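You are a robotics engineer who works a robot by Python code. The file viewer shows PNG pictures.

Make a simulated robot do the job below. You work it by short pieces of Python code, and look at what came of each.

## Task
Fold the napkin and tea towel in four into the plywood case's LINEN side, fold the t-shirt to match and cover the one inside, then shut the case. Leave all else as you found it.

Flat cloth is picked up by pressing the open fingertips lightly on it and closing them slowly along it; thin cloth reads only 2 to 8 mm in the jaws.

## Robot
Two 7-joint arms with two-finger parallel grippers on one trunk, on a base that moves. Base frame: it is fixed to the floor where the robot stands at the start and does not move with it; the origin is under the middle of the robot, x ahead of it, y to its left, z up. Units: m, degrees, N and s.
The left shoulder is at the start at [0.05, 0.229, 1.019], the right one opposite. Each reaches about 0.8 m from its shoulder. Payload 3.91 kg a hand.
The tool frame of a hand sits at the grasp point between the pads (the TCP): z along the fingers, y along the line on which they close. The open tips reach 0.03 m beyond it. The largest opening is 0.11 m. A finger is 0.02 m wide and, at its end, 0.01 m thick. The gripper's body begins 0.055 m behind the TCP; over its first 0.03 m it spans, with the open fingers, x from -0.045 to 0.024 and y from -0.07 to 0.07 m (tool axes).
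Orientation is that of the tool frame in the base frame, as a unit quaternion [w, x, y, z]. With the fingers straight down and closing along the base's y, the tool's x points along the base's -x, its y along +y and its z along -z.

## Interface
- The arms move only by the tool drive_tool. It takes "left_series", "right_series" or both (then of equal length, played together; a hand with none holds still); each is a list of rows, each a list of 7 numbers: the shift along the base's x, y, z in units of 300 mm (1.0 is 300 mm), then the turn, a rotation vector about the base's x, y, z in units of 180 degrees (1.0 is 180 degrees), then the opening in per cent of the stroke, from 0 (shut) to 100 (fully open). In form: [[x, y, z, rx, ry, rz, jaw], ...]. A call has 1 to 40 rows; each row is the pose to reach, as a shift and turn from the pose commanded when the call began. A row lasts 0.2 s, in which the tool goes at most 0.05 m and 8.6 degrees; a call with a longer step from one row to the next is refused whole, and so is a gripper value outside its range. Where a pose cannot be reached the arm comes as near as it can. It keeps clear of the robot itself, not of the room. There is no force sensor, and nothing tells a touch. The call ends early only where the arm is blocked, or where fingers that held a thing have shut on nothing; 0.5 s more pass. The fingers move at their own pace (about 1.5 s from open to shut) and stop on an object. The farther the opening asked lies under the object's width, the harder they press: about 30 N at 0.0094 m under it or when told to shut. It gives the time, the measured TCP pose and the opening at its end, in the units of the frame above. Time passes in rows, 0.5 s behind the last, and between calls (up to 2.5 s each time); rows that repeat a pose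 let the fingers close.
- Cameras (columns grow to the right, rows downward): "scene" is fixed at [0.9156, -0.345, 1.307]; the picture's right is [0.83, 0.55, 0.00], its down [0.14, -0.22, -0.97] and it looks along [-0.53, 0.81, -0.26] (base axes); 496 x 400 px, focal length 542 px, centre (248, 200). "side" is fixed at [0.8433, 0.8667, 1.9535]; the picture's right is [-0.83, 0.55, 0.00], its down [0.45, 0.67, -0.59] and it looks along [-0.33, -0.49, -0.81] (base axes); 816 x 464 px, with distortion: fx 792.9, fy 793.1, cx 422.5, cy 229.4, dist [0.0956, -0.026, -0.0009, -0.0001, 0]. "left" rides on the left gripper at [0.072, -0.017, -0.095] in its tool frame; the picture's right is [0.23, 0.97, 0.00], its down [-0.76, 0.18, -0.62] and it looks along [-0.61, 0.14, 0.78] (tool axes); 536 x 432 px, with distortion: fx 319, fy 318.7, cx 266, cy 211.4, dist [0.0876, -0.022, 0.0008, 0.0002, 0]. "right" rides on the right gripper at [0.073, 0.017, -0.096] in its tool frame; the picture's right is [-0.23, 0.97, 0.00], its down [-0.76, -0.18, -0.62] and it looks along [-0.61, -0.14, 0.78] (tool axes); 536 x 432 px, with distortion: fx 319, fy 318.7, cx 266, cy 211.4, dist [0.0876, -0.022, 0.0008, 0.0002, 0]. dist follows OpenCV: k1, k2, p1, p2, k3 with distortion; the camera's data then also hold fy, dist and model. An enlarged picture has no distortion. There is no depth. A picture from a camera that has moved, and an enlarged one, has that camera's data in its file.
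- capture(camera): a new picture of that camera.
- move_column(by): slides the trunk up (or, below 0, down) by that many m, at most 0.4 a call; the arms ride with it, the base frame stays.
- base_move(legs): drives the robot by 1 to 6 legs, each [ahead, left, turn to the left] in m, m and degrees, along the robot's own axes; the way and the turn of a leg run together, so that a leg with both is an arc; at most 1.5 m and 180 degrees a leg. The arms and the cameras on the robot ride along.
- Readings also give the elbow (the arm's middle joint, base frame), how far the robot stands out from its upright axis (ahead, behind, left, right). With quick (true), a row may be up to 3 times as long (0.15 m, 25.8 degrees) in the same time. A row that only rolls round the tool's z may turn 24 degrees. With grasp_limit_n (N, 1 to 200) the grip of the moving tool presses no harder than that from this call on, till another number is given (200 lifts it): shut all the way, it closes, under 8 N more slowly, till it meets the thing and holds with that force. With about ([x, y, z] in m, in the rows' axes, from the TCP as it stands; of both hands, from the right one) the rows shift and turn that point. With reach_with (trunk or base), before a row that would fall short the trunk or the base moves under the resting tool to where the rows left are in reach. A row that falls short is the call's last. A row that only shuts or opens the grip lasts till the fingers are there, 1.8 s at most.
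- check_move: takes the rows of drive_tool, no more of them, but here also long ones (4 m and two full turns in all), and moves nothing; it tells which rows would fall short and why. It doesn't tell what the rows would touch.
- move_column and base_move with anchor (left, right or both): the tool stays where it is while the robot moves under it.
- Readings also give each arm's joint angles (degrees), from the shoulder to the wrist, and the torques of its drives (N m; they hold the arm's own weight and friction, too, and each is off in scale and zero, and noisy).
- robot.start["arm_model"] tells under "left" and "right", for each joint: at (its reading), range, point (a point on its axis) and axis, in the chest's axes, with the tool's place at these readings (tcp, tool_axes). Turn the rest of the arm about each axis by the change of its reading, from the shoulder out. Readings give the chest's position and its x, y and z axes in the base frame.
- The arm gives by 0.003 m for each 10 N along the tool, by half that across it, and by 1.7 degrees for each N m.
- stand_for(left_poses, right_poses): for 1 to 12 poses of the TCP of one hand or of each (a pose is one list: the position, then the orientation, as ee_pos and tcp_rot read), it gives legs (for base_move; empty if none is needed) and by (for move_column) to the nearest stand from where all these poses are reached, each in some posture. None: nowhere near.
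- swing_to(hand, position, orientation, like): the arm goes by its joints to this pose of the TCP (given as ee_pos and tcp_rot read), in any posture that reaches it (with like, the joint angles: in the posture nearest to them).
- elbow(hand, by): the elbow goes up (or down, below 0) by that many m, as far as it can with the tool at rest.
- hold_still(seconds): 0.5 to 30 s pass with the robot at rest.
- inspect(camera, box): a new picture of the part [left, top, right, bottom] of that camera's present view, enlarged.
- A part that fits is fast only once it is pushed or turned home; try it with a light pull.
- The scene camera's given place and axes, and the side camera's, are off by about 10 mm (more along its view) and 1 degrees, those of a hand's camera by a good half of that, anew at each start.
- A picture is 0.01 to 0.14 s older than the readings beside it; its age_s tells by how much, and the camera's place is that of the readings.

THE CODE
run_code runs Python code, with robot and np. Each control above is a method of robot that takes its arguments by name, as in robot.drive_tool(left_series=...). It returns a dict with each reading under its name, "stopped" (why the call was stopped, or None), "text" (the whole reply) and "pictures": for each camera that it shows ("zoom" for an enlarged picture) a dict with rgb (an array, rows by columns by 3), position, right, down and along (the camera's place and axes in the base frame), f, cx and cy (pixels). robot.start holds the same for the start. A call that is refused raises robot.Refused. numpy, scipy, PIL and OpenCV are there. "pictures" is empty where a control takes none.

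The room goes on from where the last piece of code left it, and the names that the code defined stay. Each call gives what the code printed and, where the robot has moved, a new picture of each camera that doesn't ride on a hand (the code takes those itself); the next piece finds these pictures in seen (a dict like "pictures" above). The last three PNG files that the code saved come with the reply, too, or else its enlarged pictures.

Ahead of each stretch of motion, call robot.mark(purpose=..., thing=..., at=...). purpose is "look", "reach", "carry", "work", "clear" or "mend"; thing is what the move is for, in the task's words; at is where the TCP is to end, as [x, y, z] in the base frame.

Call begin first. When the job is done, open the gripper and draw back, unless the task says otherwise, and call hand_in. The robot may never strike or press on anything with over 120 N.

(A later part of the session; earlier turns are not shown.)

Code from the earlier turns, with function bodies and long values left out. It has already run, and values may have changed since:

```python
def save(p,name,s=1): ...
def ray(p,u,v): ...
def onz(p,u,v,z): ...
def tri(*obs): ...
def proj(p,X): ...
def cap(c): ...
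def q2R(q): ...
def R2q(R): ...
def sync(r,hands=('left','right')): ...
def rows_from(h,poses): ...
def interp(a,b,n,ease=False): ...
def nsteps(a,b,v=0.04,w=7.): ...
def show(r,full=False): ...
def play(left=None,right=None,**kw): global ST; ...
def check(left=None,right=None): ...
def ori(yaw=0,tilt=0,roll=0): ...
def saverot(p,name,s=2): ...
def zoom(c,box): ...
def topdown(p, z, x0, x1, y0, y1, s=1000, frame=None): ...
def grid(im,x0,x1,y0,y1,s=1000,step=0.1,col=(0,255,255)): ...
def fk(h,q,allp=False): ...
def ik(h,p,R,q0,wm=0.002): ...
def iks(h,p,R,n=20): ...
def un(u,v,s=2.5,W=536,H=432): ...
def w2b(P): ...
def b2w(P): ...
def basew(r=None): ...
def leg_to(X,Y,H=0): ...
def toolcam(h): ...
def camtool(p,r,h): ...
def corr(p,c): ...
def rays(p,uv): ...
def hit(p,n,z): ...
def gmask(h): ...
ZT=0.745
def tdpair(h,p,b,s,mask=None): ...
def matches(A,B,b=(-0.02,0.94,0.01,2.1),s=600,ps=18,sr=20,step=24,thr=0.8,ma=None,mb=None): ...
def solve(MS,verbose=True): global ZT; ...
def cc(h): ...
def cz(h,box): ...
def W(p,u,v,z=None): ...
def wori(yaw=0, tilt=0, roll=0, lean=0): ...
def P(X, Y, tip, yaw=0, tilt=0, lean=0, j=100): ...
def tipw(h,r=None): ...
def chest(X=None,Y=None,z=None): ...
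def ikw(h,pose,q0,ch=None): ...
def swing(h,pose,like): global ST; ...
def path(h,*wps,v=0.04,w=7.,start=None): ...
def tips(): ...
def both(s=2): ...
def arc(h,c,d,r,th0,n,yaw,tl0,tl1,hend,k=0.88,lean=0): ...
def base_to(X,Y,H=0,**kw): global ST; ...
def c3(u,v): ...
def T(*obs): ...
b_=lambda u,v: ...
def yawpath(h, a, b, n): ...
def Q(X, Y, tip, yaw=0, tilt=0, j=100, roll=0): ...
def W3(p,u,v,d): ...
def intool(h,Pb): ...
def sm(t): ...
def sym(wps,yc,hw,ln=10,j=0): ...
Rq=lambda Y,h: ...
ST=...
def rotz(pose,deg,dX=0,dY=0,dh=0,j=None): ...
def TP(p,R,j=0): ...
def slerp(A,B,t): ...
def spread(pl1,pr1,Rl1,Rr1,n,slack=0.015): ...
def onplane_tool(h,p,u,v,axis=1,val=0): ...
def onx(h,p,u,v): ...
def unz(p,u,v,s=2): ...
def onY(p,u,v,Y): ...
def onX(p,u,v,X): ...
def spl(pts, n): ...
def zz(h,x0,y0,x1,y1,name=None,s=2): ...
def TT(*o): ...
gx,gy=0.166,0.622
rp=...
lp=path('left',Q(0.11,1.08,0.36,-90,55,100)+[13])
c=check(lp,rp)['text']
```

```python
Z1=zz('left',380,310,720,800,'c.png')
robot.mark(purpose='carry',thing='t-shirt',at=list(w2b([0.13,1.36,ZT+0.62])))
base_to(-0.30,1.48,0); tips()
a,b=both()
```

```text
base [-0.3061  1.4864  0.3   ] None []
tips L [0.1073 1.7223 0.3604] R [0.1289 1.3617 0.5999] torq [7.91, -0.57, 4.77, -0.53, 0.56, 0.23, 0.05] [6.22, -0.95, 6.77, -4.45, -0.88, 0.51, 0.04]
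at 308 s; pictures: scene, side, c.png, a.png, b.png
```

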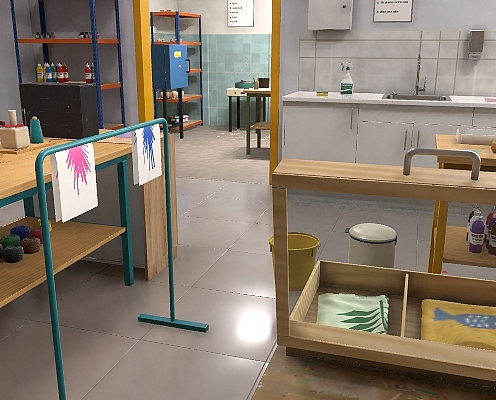

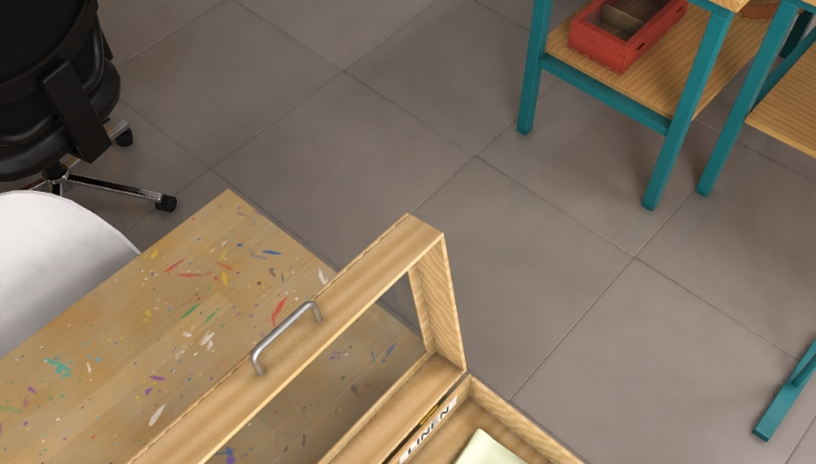

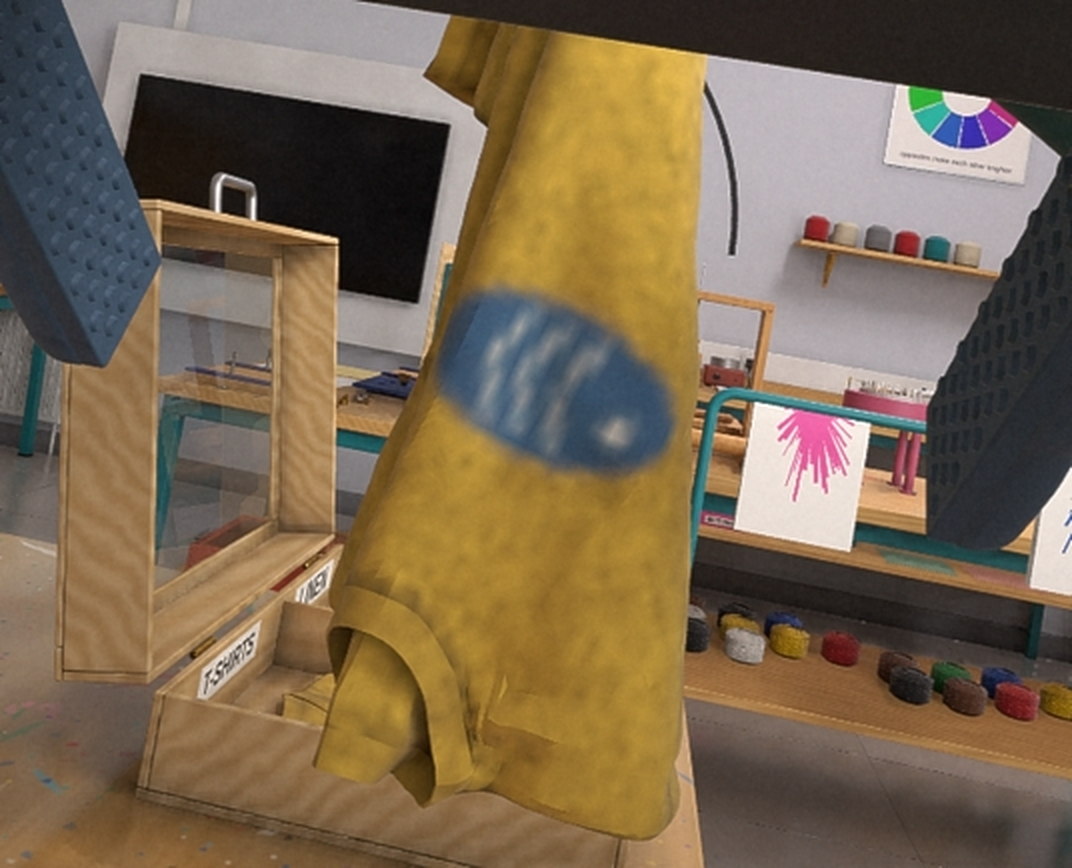

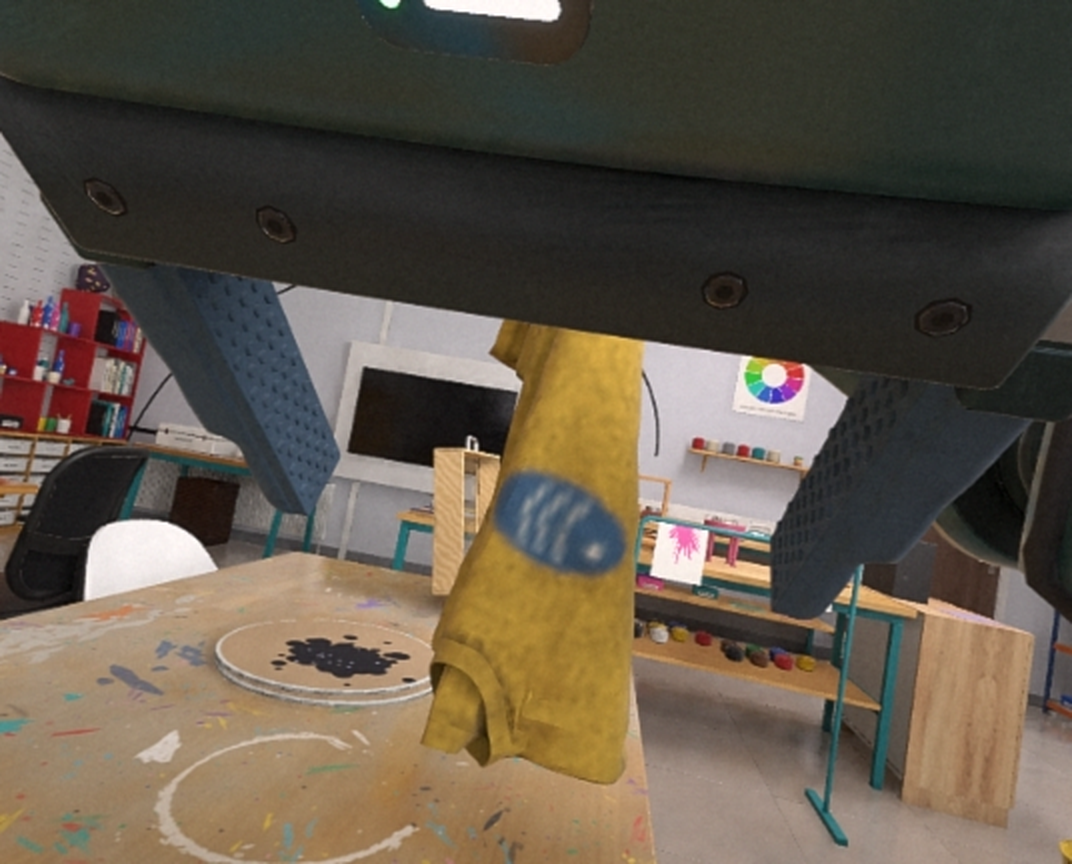

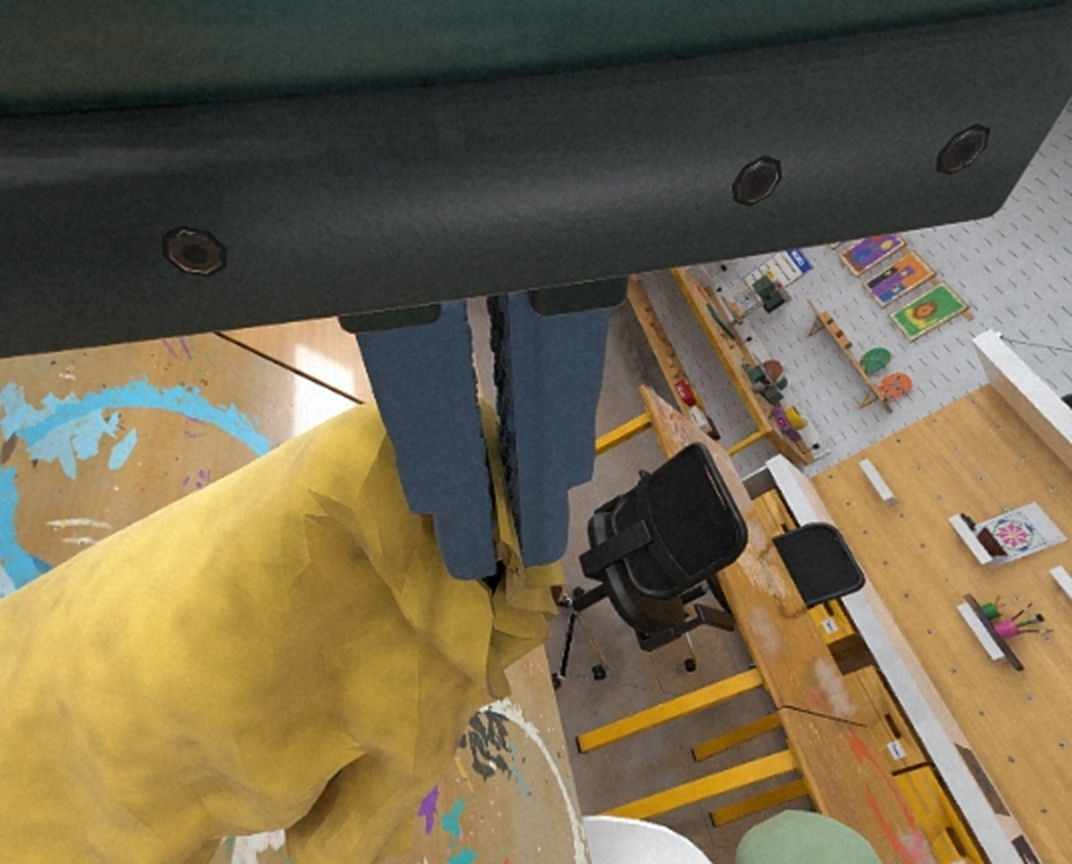

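```python
rp=yawpath('right',(0.1289,1.3617,0.60,90,50,0,0),(0.11,1.36,0.535,0,25,0,0),14)
lp=path('left',Q(0.11,1.68,0.43,-90,62,100)+[14])
c=check(lp,rp)['text'];print(c[:600])
if 'every row' in c:
    robot.mark(purpose='work',thing='t-shirt',at=list(rp[-1][0]))
    play(lp,rp); tips()
    a,b=both()
```

```text
every row is in reach
every row is in reach
t 313.2 stopped None base [1.7212, 1.4751, -74.5] chest z 1.2014
  left [2.0429, 1.1316, 1.195] err [ 0.0003  0.0003 -0.0002] rerr 0.2 w 0.11 q [92.6, 73.5, -77.8, 104.2, 147.5, -70.7, -61.5]
  right [1.7055, 1.0527, 1.3133] err [ 0.0006  0.     -0.    ] rerr 0.1 w 0.0041 q [130.0, 36.1, -82.0, 104.4, 106.3, -103.2, 71.2]
tips L [0.1099 1.6804 0.4298] R [0.1101 1.3605 0.5349] torq [8.18, -0.71, 4.67, -0.84, 0.62, 0.31, -0.01] [6.98, -1.51, 7.34, -4.33, -0.5, 0.26, 0.06]
at 313 s; pictures: scene, side, a.png, b.png
```

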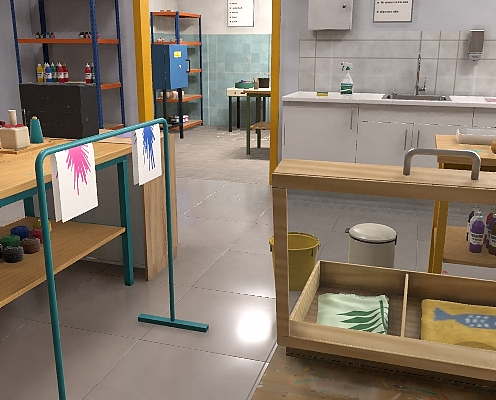

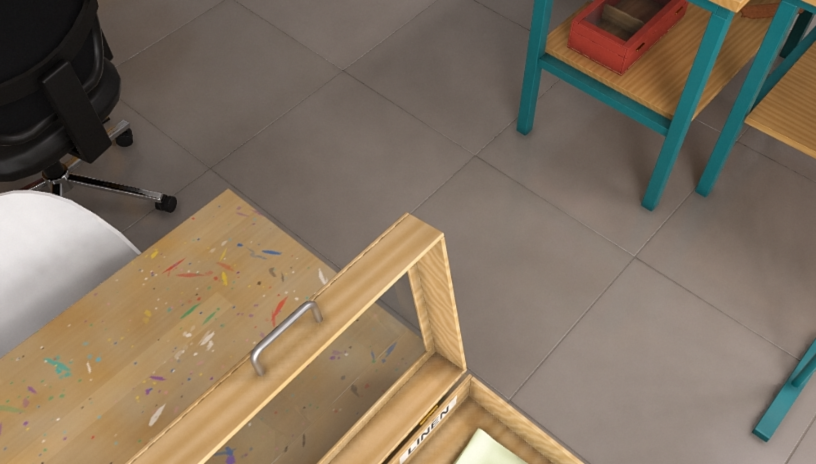

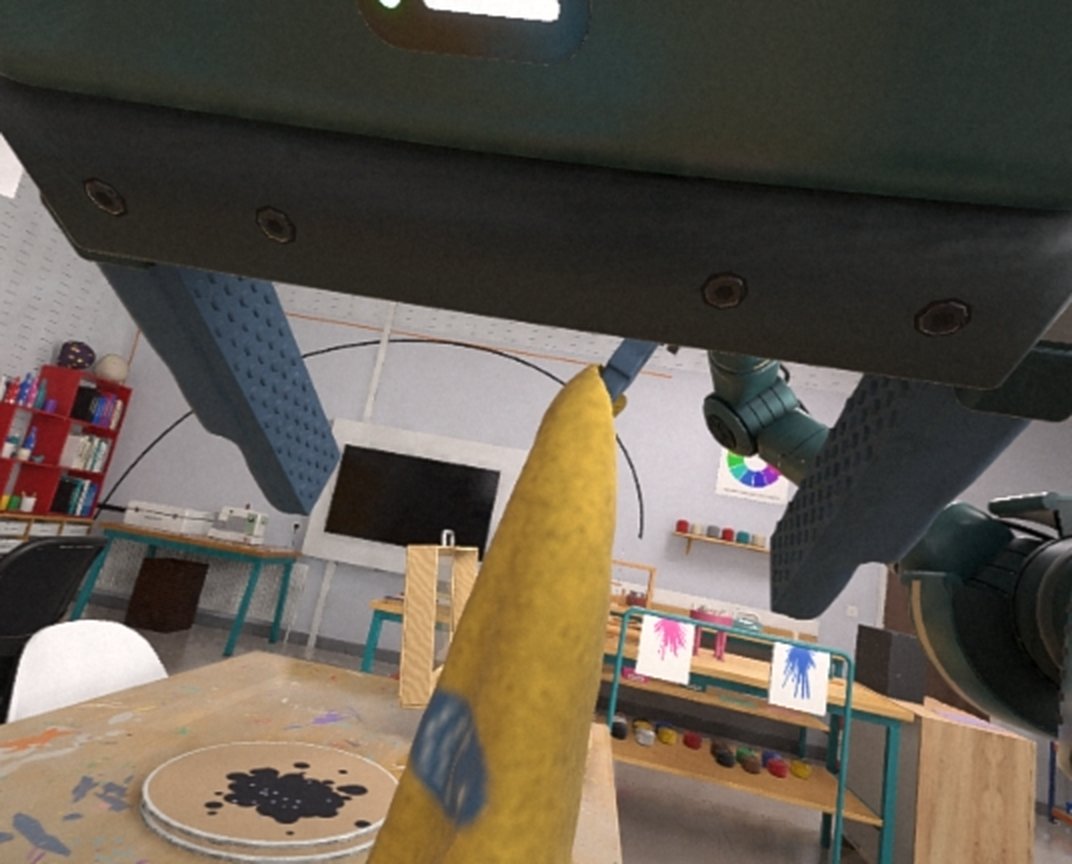

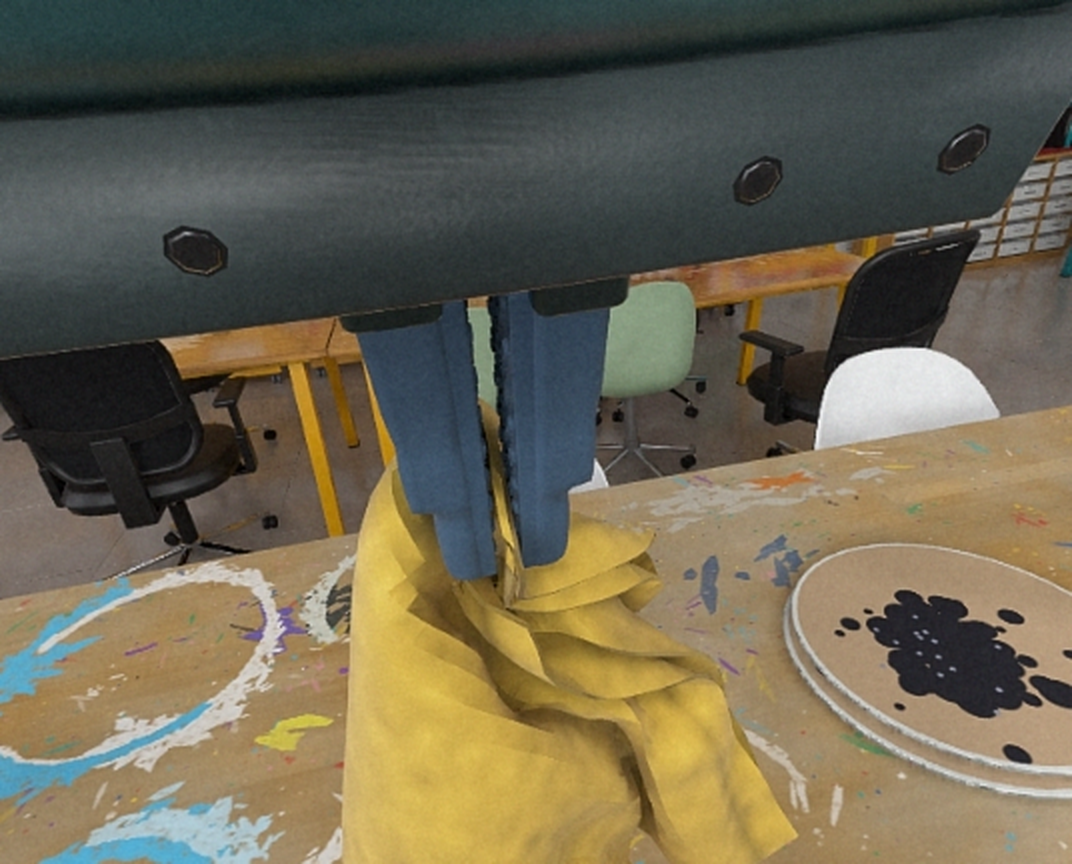

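```python
Z2=zz('right',360,480,820,862,'a.png'); Z3=zz('left',480,330,700,520,'b.png')
```

```text
at 315 s; pictures: a.png, b.png
```

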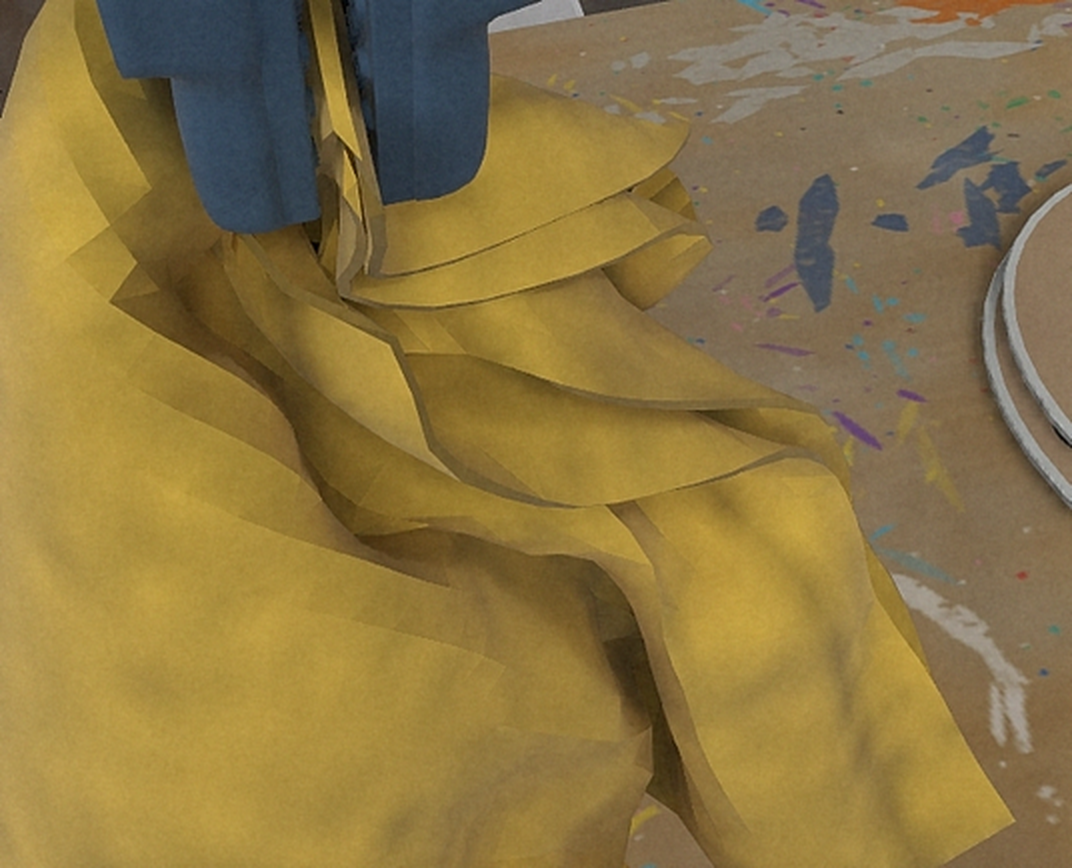

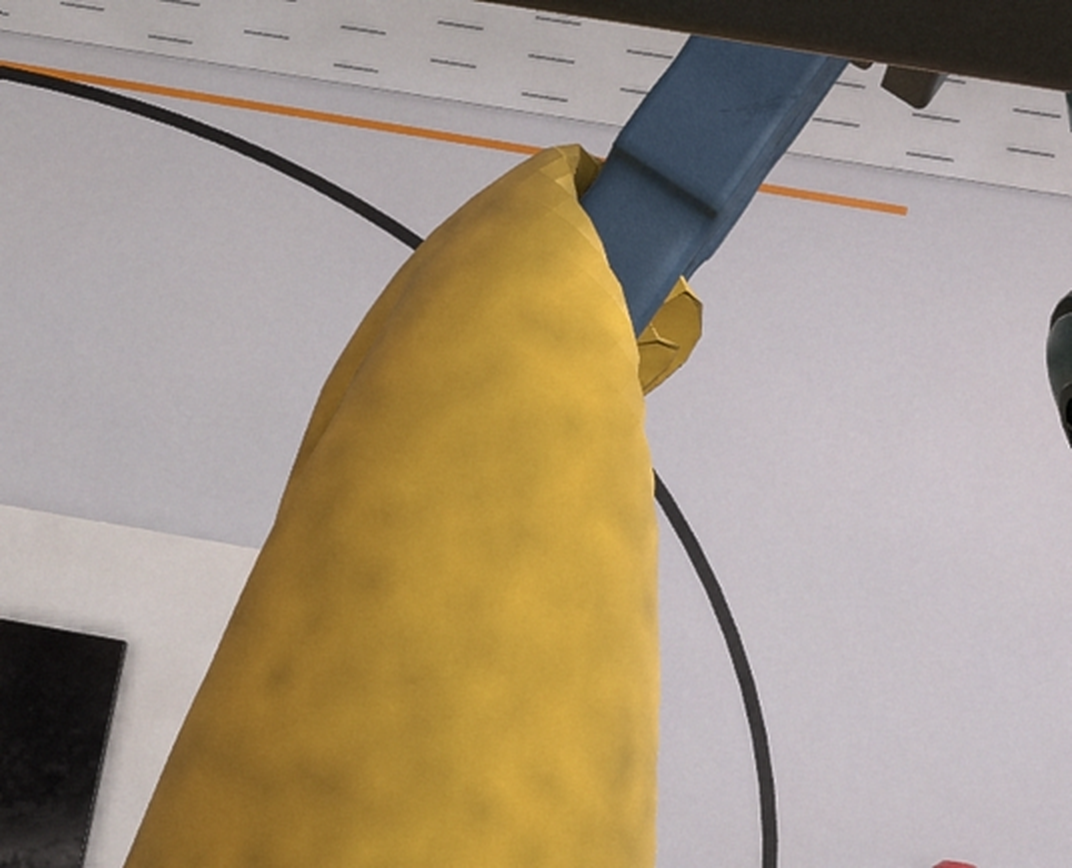

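```python
print(robot.start['arm_model']['right']['range'])
print(robot.start['arm_model']['left']['range'])
p0=(0.11,1.36,0.535,0,25,0,0)
for p1,n in (((0.13,1.38,0.535,-90,25,0,0),12),((0.11,1.36,0.535,170,25,0,0),22),((0.11,1.36,0.535,170,25,20,0),23)):
    rp=yawpath('right',p0,p1,n)
    print(p1,check(None,rp)['text'][:400])
    q=ST['right_joint angles']
    for p in rp: 
        r=ikw('right',p,q); q=r[0] if isinstance(r,tuple) else r
    print(np.round(q,0))
```

```text
[[-66.0, 170.0], [-23.0, 147.0], [-147.0, 147.0], [2.0, 144.0], [-164.0, 164.0], [-115.0, 115.0], [-172.0, 172.0]]
[[-66.0, 170.0], [-23.0, 147.0], [-147.0, 147.0], [2.0, 144.0], [-164.0, 164.0], [-115.0, 115.0], [-172.0, 172.0]]
every row is in reach
(0.13, 1.38, 0.535, -90, 25, 0, 0) every row is in reach
[140.  32. -97. 100. 112. -93. 157.]
every row is in reach
(0.11, 1.36, 0.535, 170, 25, 0, 0) every row is in reach
[ 137.   37.  -91.  105.  110.  -98. -101.]
every row is in reach
(0.11, 1.36, 0.535, 170, 25, 20, 0) every row is in reach
[ 124.   48.  -76.  109.  111.  -89. -106.]
at 315 s; pictures: scene, side
```

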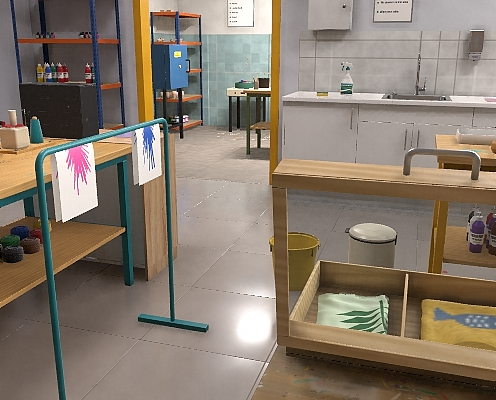

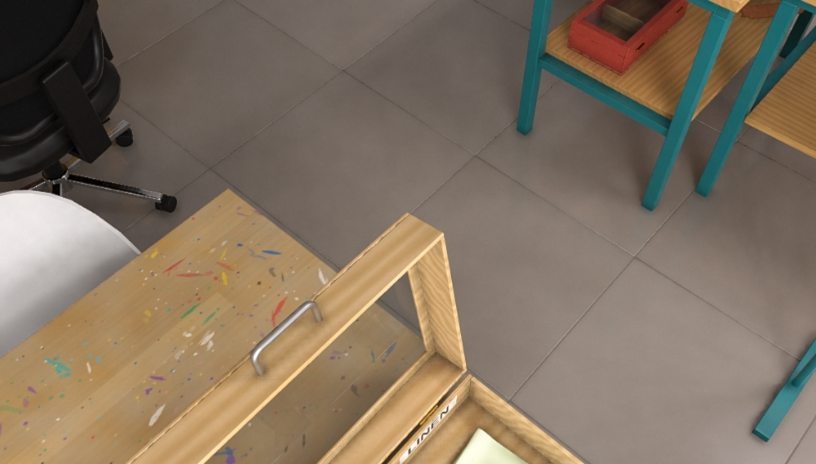

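```python
rp=yawpath('right',p0,(0.11,1.37,0.54,172,25,12,0),22)
c=check(None,rp)['text'];print(c[:300])
if 'every row' in c:
    play(None,rp); tips()
    a,b=both()
```

```text
every row is in reach
every row is in reach
t 319.5 stopped None base [1.7212, 1.4751, -74.5] chest z 1.2014
  left [2.0429, 1.1316, 1.1949] err [ 0.0003  0.0003 -0.0003] rerr 0.1 w 0.11 q [92.6, 73.5, -77.8, 104.2, 147.5, -70.7, -61.5]
  right [1.7095, 1.0537, 1.3174] err [ 0.0009  0.0003 -0.0004] rerr 0.2 w 0.0041 q [118.7, 39.7, -67.7, 106.1, 104.3, -101.4, -101.4]
tips L [0.1098 1.6804 0.4296] R [0.11   1.371  0.5397] torq [8.16, -0.99, 4.74, -0.92, 0.62, 0.36, 0.02] [6.88, -0.83, 7.58, -3.19, -0.48, 0.65, 0.04]
at 320 s; pictures: scene, side, a.png, b.png
```

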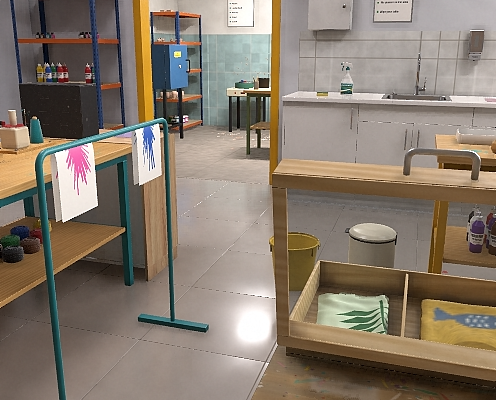

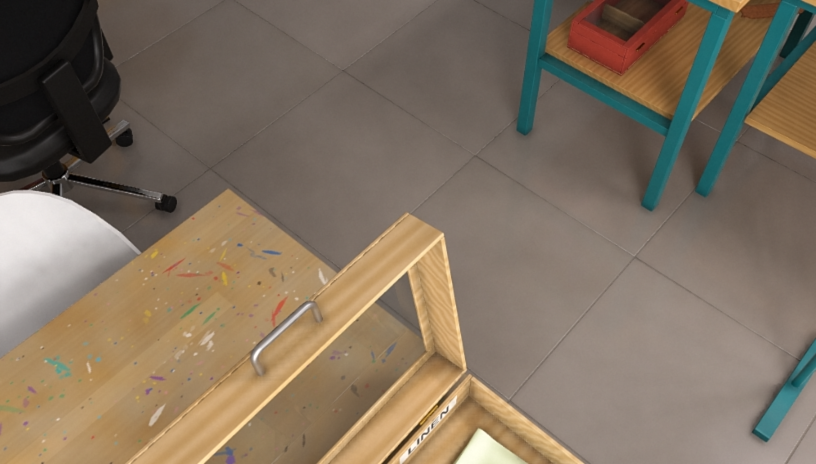

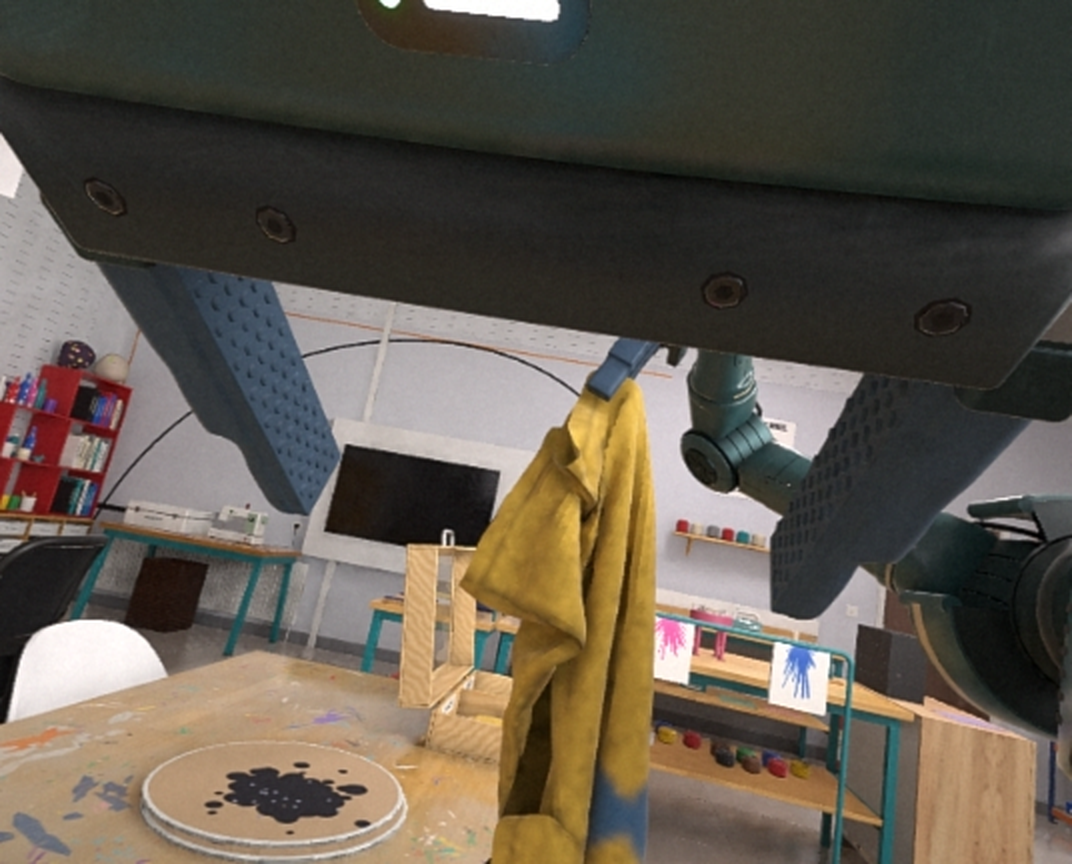

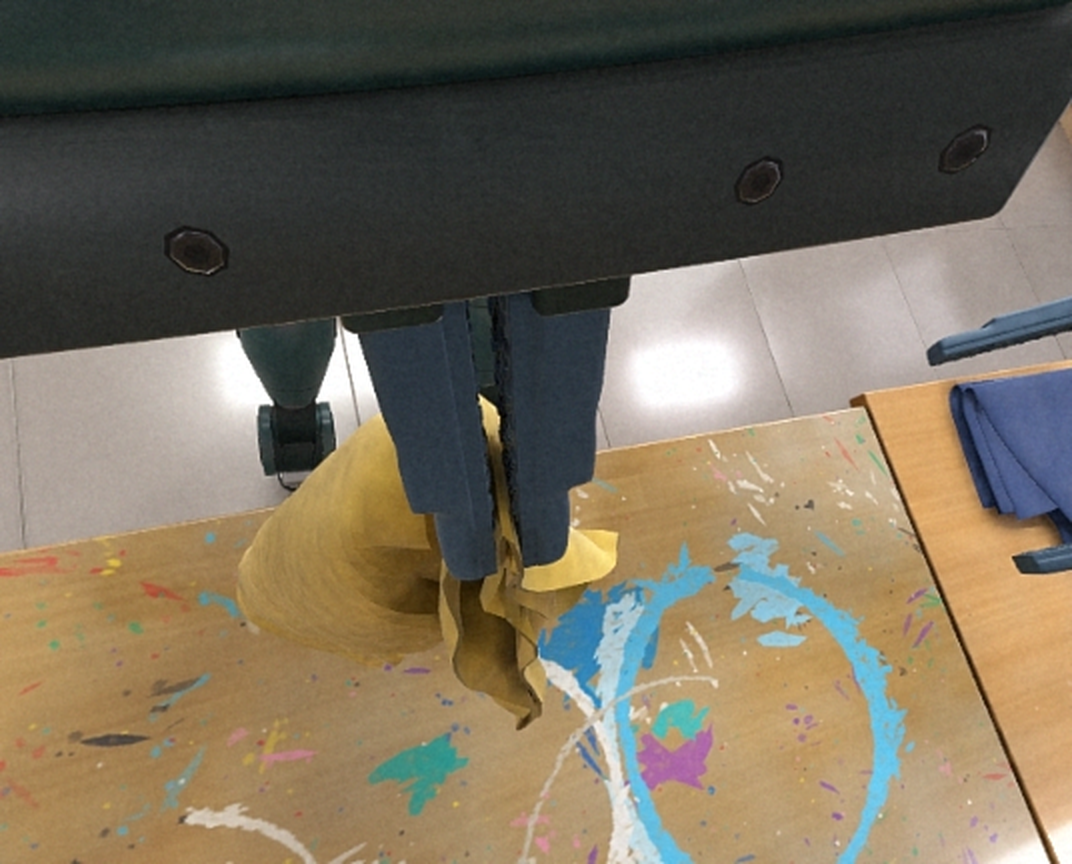

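```python
Z4=zz('left',400,350,740,720,'a.png'); Z5=zz('right',380,490,680,750,'b.png'); Z6=zz('left',420,600,740,862,'c.png')
```

```text
at 323 s; pictures: a.png, b.png, c.png
```

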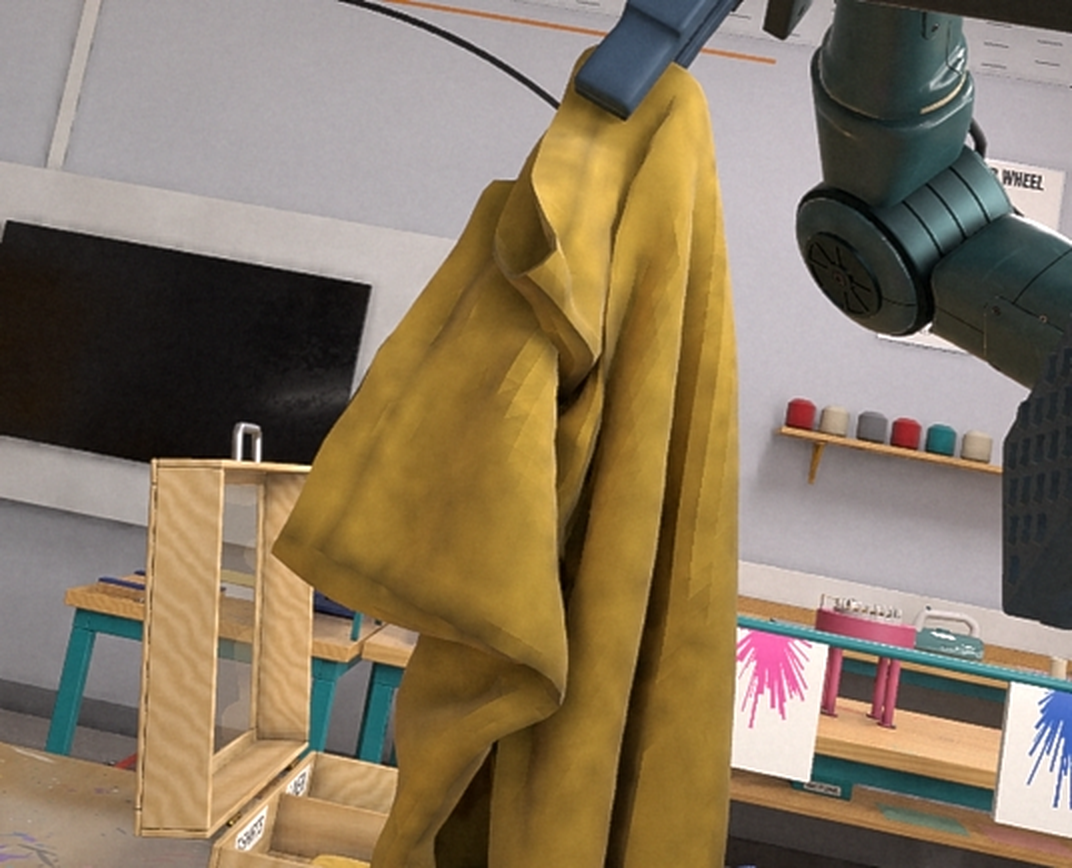

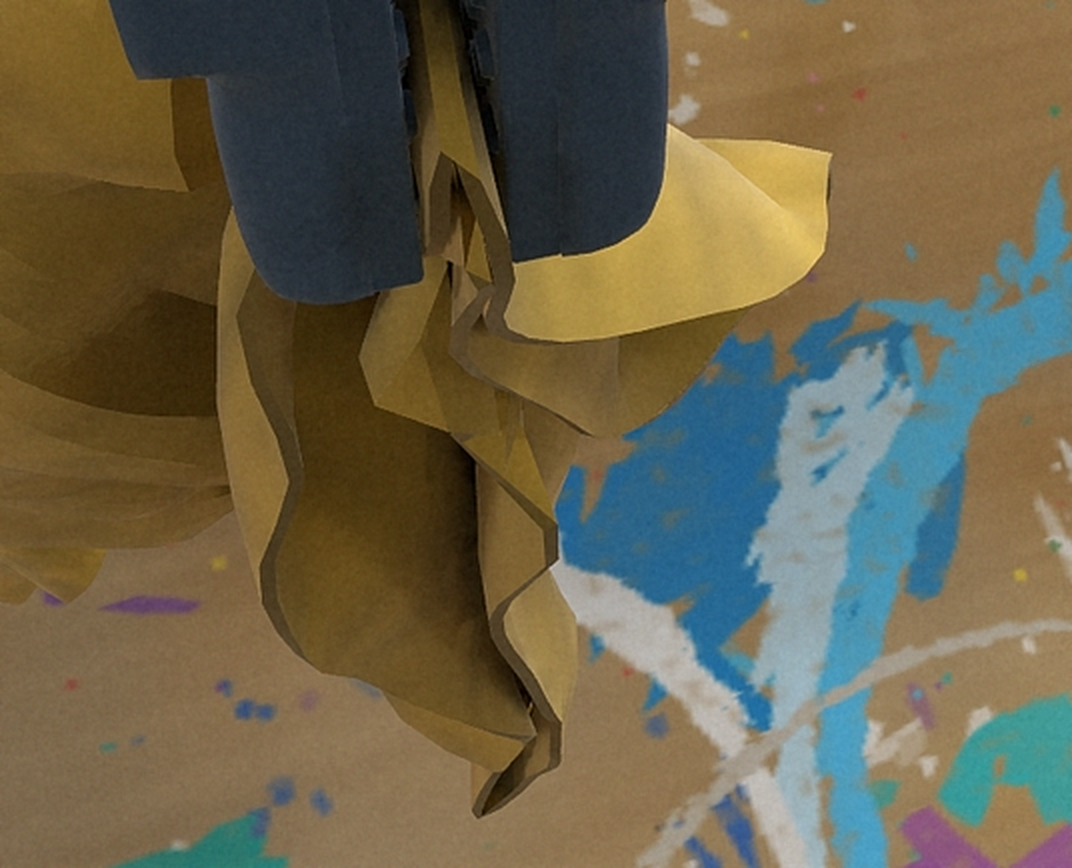

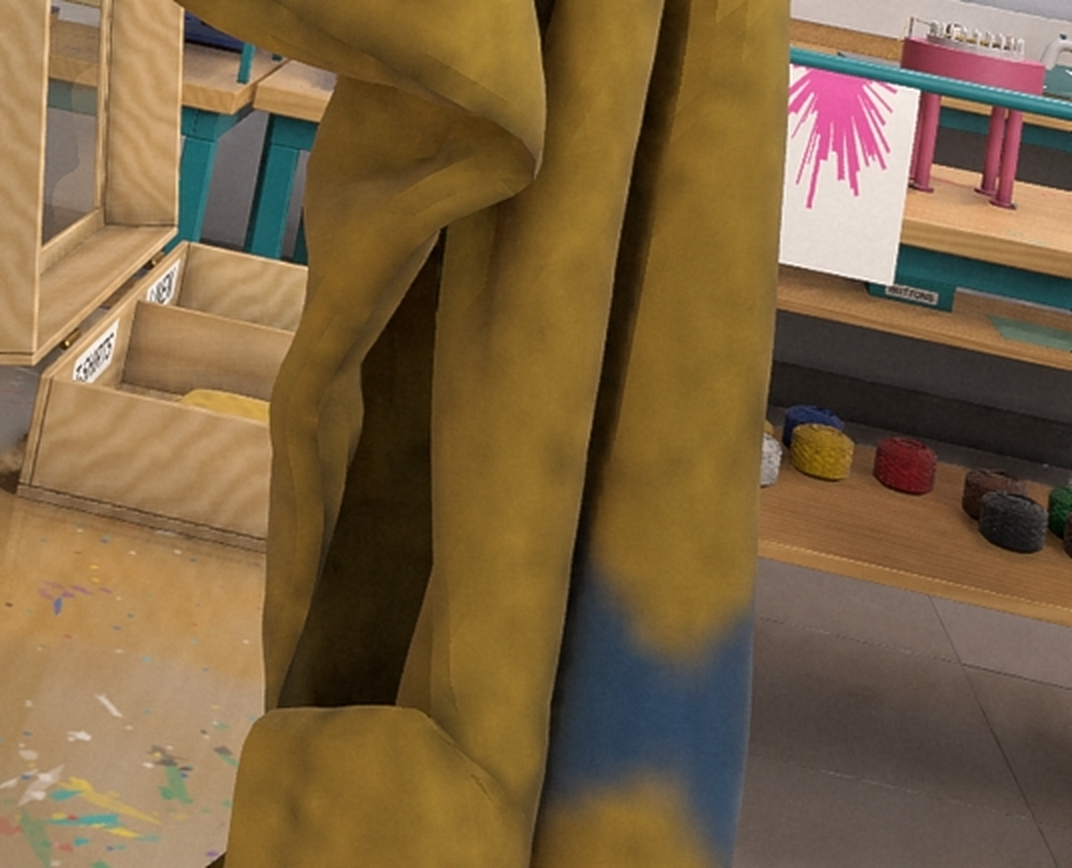

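```python
print('corner',TT((Z4,273,550),(Z5,480,815)))
print('hem bend',TT((Z4,490,183),(Z5,275,620)), TT((Z4,490,183),(Z5,290,490)))
print('hem mid',TT((Z4,352,400),(Z5,558,765)),TT((Z4,382,340),(Z5,558,720)))
print('short corner',TT((Z4,520,278),(Z5,828,250)),TT((Z4,557,250),(Z5,828,250)),TT((Z4,600,360),(Z5,830,153)))
```

```text
corner (array([0.1838, 1.4044, 0.3908]), np.float64(0.0048))
hem bend (array([0.1468, 1.3598, 0.5149]), np.float64(0.007)) (array([0.1422, 1.3634, 0.5143]), np.float64(0.011))
hem mid (array([0.1719, 1.4016, 0.4369]), np.float64(0.0037)) (array([0.1662, 1.3973, 0.4557]), np.float64(0.0051))
short corner (array([0.1271, 1.4282, 0.4779]), np.float64(0.0042)) (array([0.1232, 1.4224, 0.4884]), np.float64(0.0001)) (array([0.1088, 1.4406, 0.4588]), np.float64(0.0034))
at 323 s; pictures: none, as the robot has not moved
```

```python
rp=yawpath('right',(0.11,1.37,0.54,172,25,12,0),(0.10,1.37,0.54,232,25,12,0),8)
lp=path('left',Q(0.165,1.60,0.39,-110,72,70)+[8])
c=check(lp,rp)['text'];print(c[:300])
if 'every row' in c:
    robot.mark(purpose='reach',thing='t-shirt',at=list(w2b([0.12,1.46,ZT+0.39])))
    play(lp,rp); tips()
    a,b=both()
```

```text
every row is in reach
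every row is in reach
t 324.7 stopped None base [1.7212, 1.4752, -74.5] chest z 1.2004
  left [1.983, 1.0484, 1.1501] err [ 0.0003  0.0005 -0.0003] rerr 0.1 w 0.0772 q [76.4, 45.5, -66.5, 78.4, 148.3, -84.7, -76.4]
  right [1.707, 1.0636, 1.3178] err [0.001  0.0006 0.    ] rerr 0.2 w 0.0041 q [116.2, 38.9, -63.2, 107.5, 103.7, -104.6, -159.3]
tips L [0.1646 1.6004 0.3897] R [0.0998 1.371  0.5401] torq [12.29, 1.31, 4.58, 0.96, 0.77, 0.25, 0.03] [7.54, -0.79, 6.99, -3.72, -0.42, 0.51, 0.06]
at 325 s; pictures: scene, side, a.png, b.png
```

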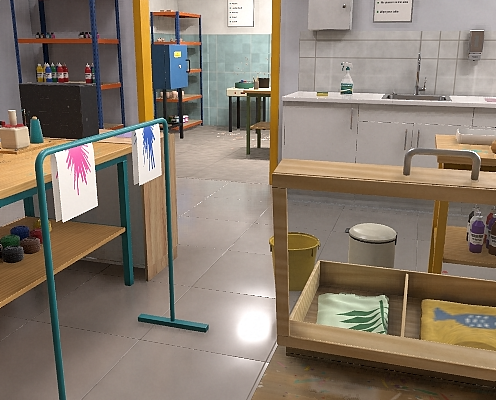

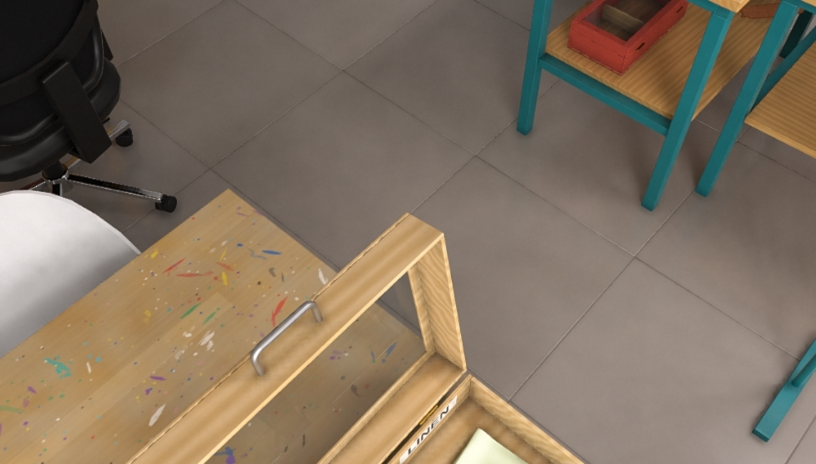

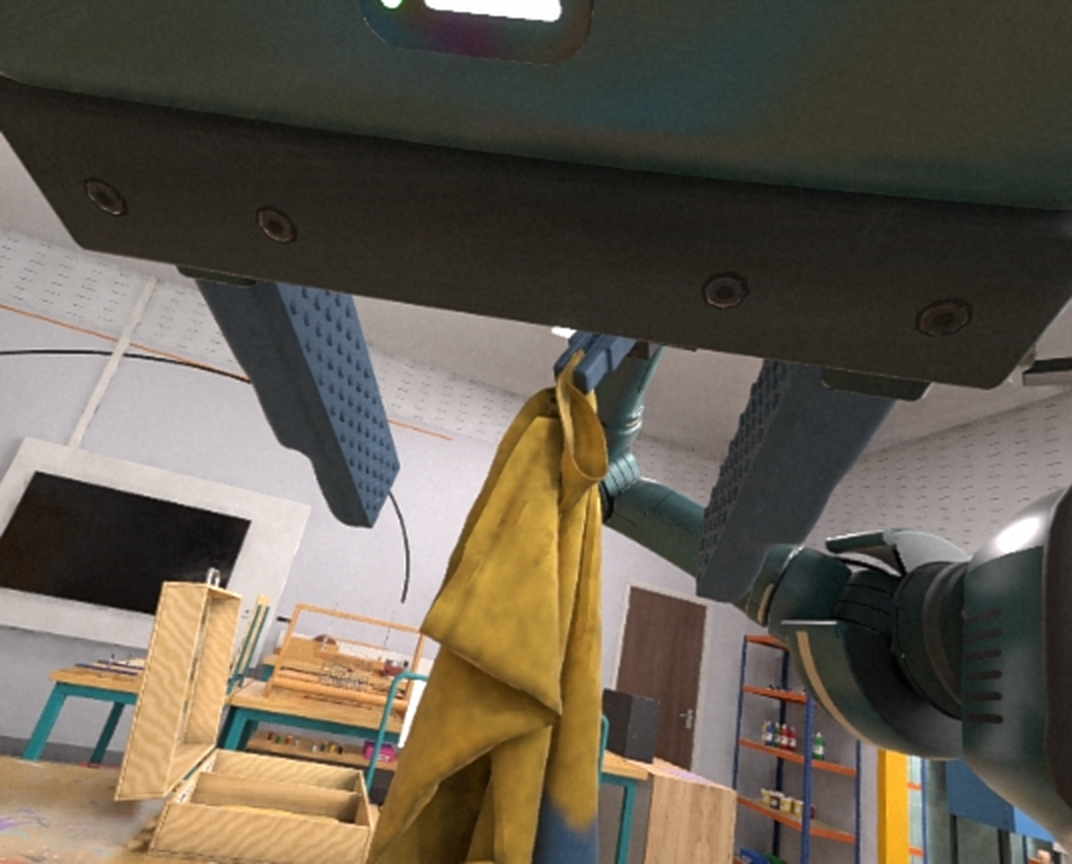

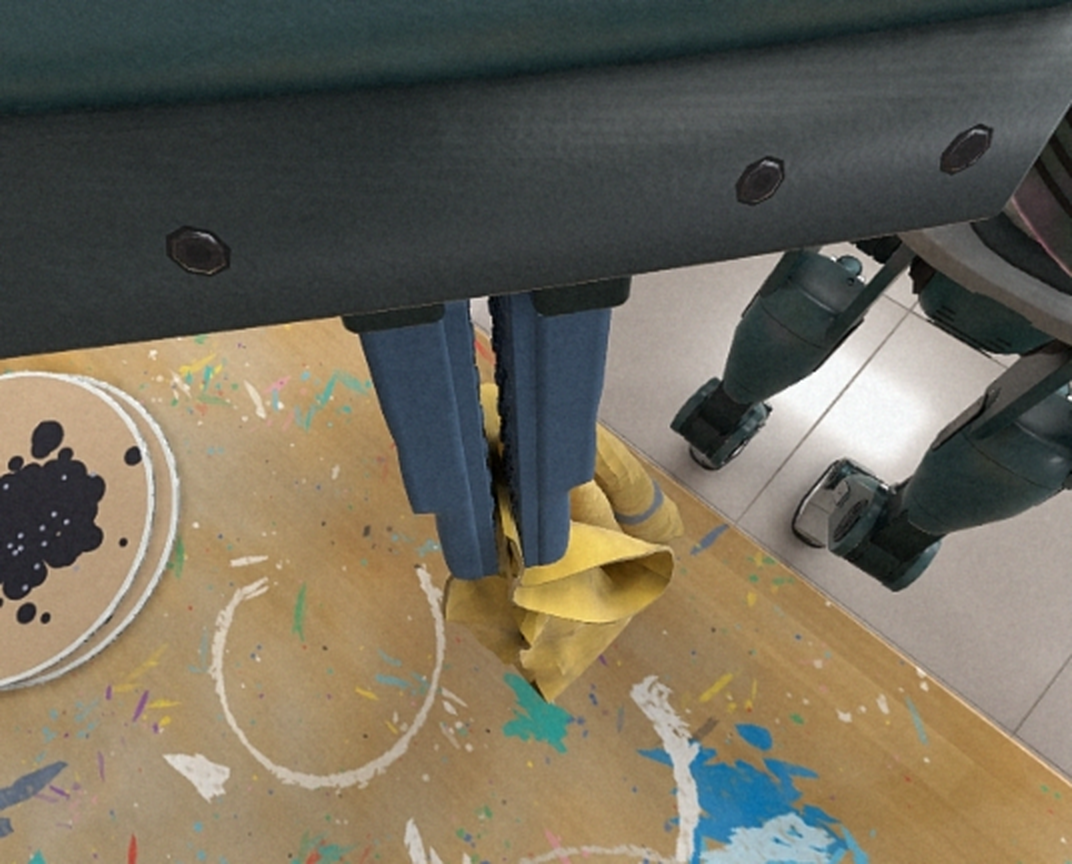

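```python
Z4=zz('left',380,400,660,740,'a.png'); Z5=zz('right',430,470,720,720,'b.png')
print(T((a,*un(421,632,2)),(b,*un(551,702,2))))
```

```text
(array([0.1627, 1.4064, 0.3631]), np.float64(0.0046))
at 326 s; pictures: a.png, b.png
```

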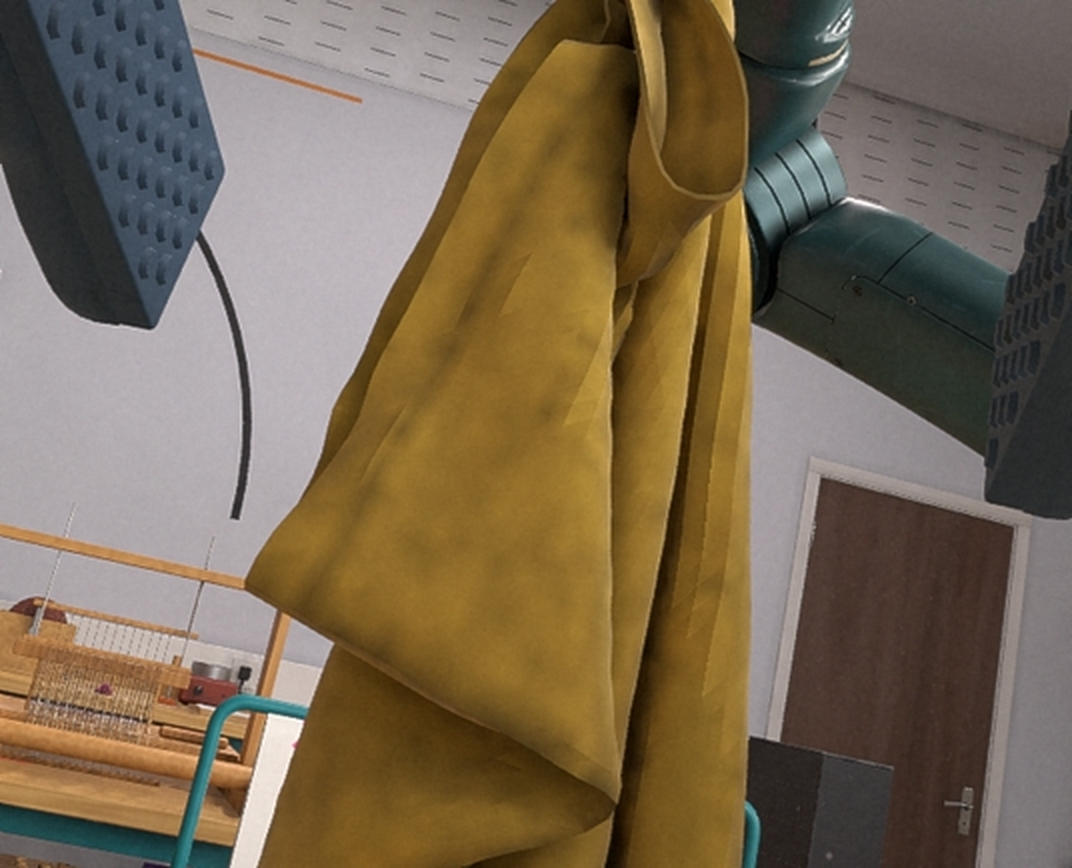

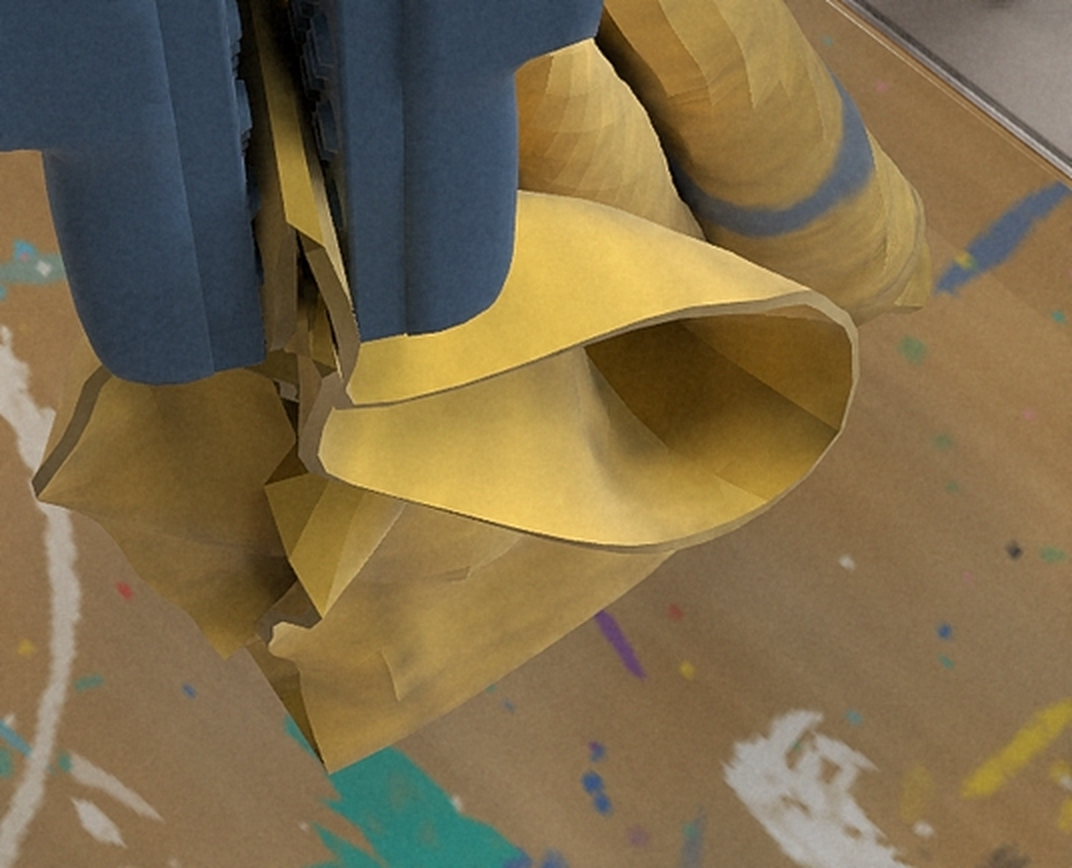

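```python
def rayw(p,u,v):
    c=b2w(np.array(p['position'])); q=W3(p,u,v,0.3); d=q-c; return c-[0,0,ZT],d/np.linalg.norm(d)
C,_=TT((Z4,246,586),(Z5,330,770));print('corner',C,_)
c5,d1=rayw(Z5,*unz(Z5,330,770));_,d2=rayw(Z5,*unz(Z5,672,552)); n=np.cross(d1,d2)
for uv in ((430,695),(618,795)):
    c4,d=rayw(Z4,*unz(Z4,*uv)); t=n@(c5-c4)/(n@d); print(uv,np.round(c4+t*d,4))
print('hem top',TT((Z4,562,42),(Z5,275,640)),TT((Z4,562,42),(Z5,325,615)))
print('other layer',TT((Z4,335,410),(Z5,228,657)),TT((Z4,480,95),(Z5,37,497)))
```

```text
corner [0.1696 1.3912 0.3635] 0.0039
(430, 695) [ 0.133   1.4033 -0.5334]
(618, 795) [ 0.0944  1.4161 -0.5363]
hem top (array([0.1316, 1.3847, 0.5021]), np.float64(0.0026)) (array([0.1298, 1.3861, 0.5013]), np.float64(0.0047))
other layer (array([0.1591, 1.3742, 0.4047]), np.float64(0.0044)) (array([0.1418, 1.3603, 0.4908]), np.float64(0.0056))
at 326 s; pictures: none, as the robot has not moved
```

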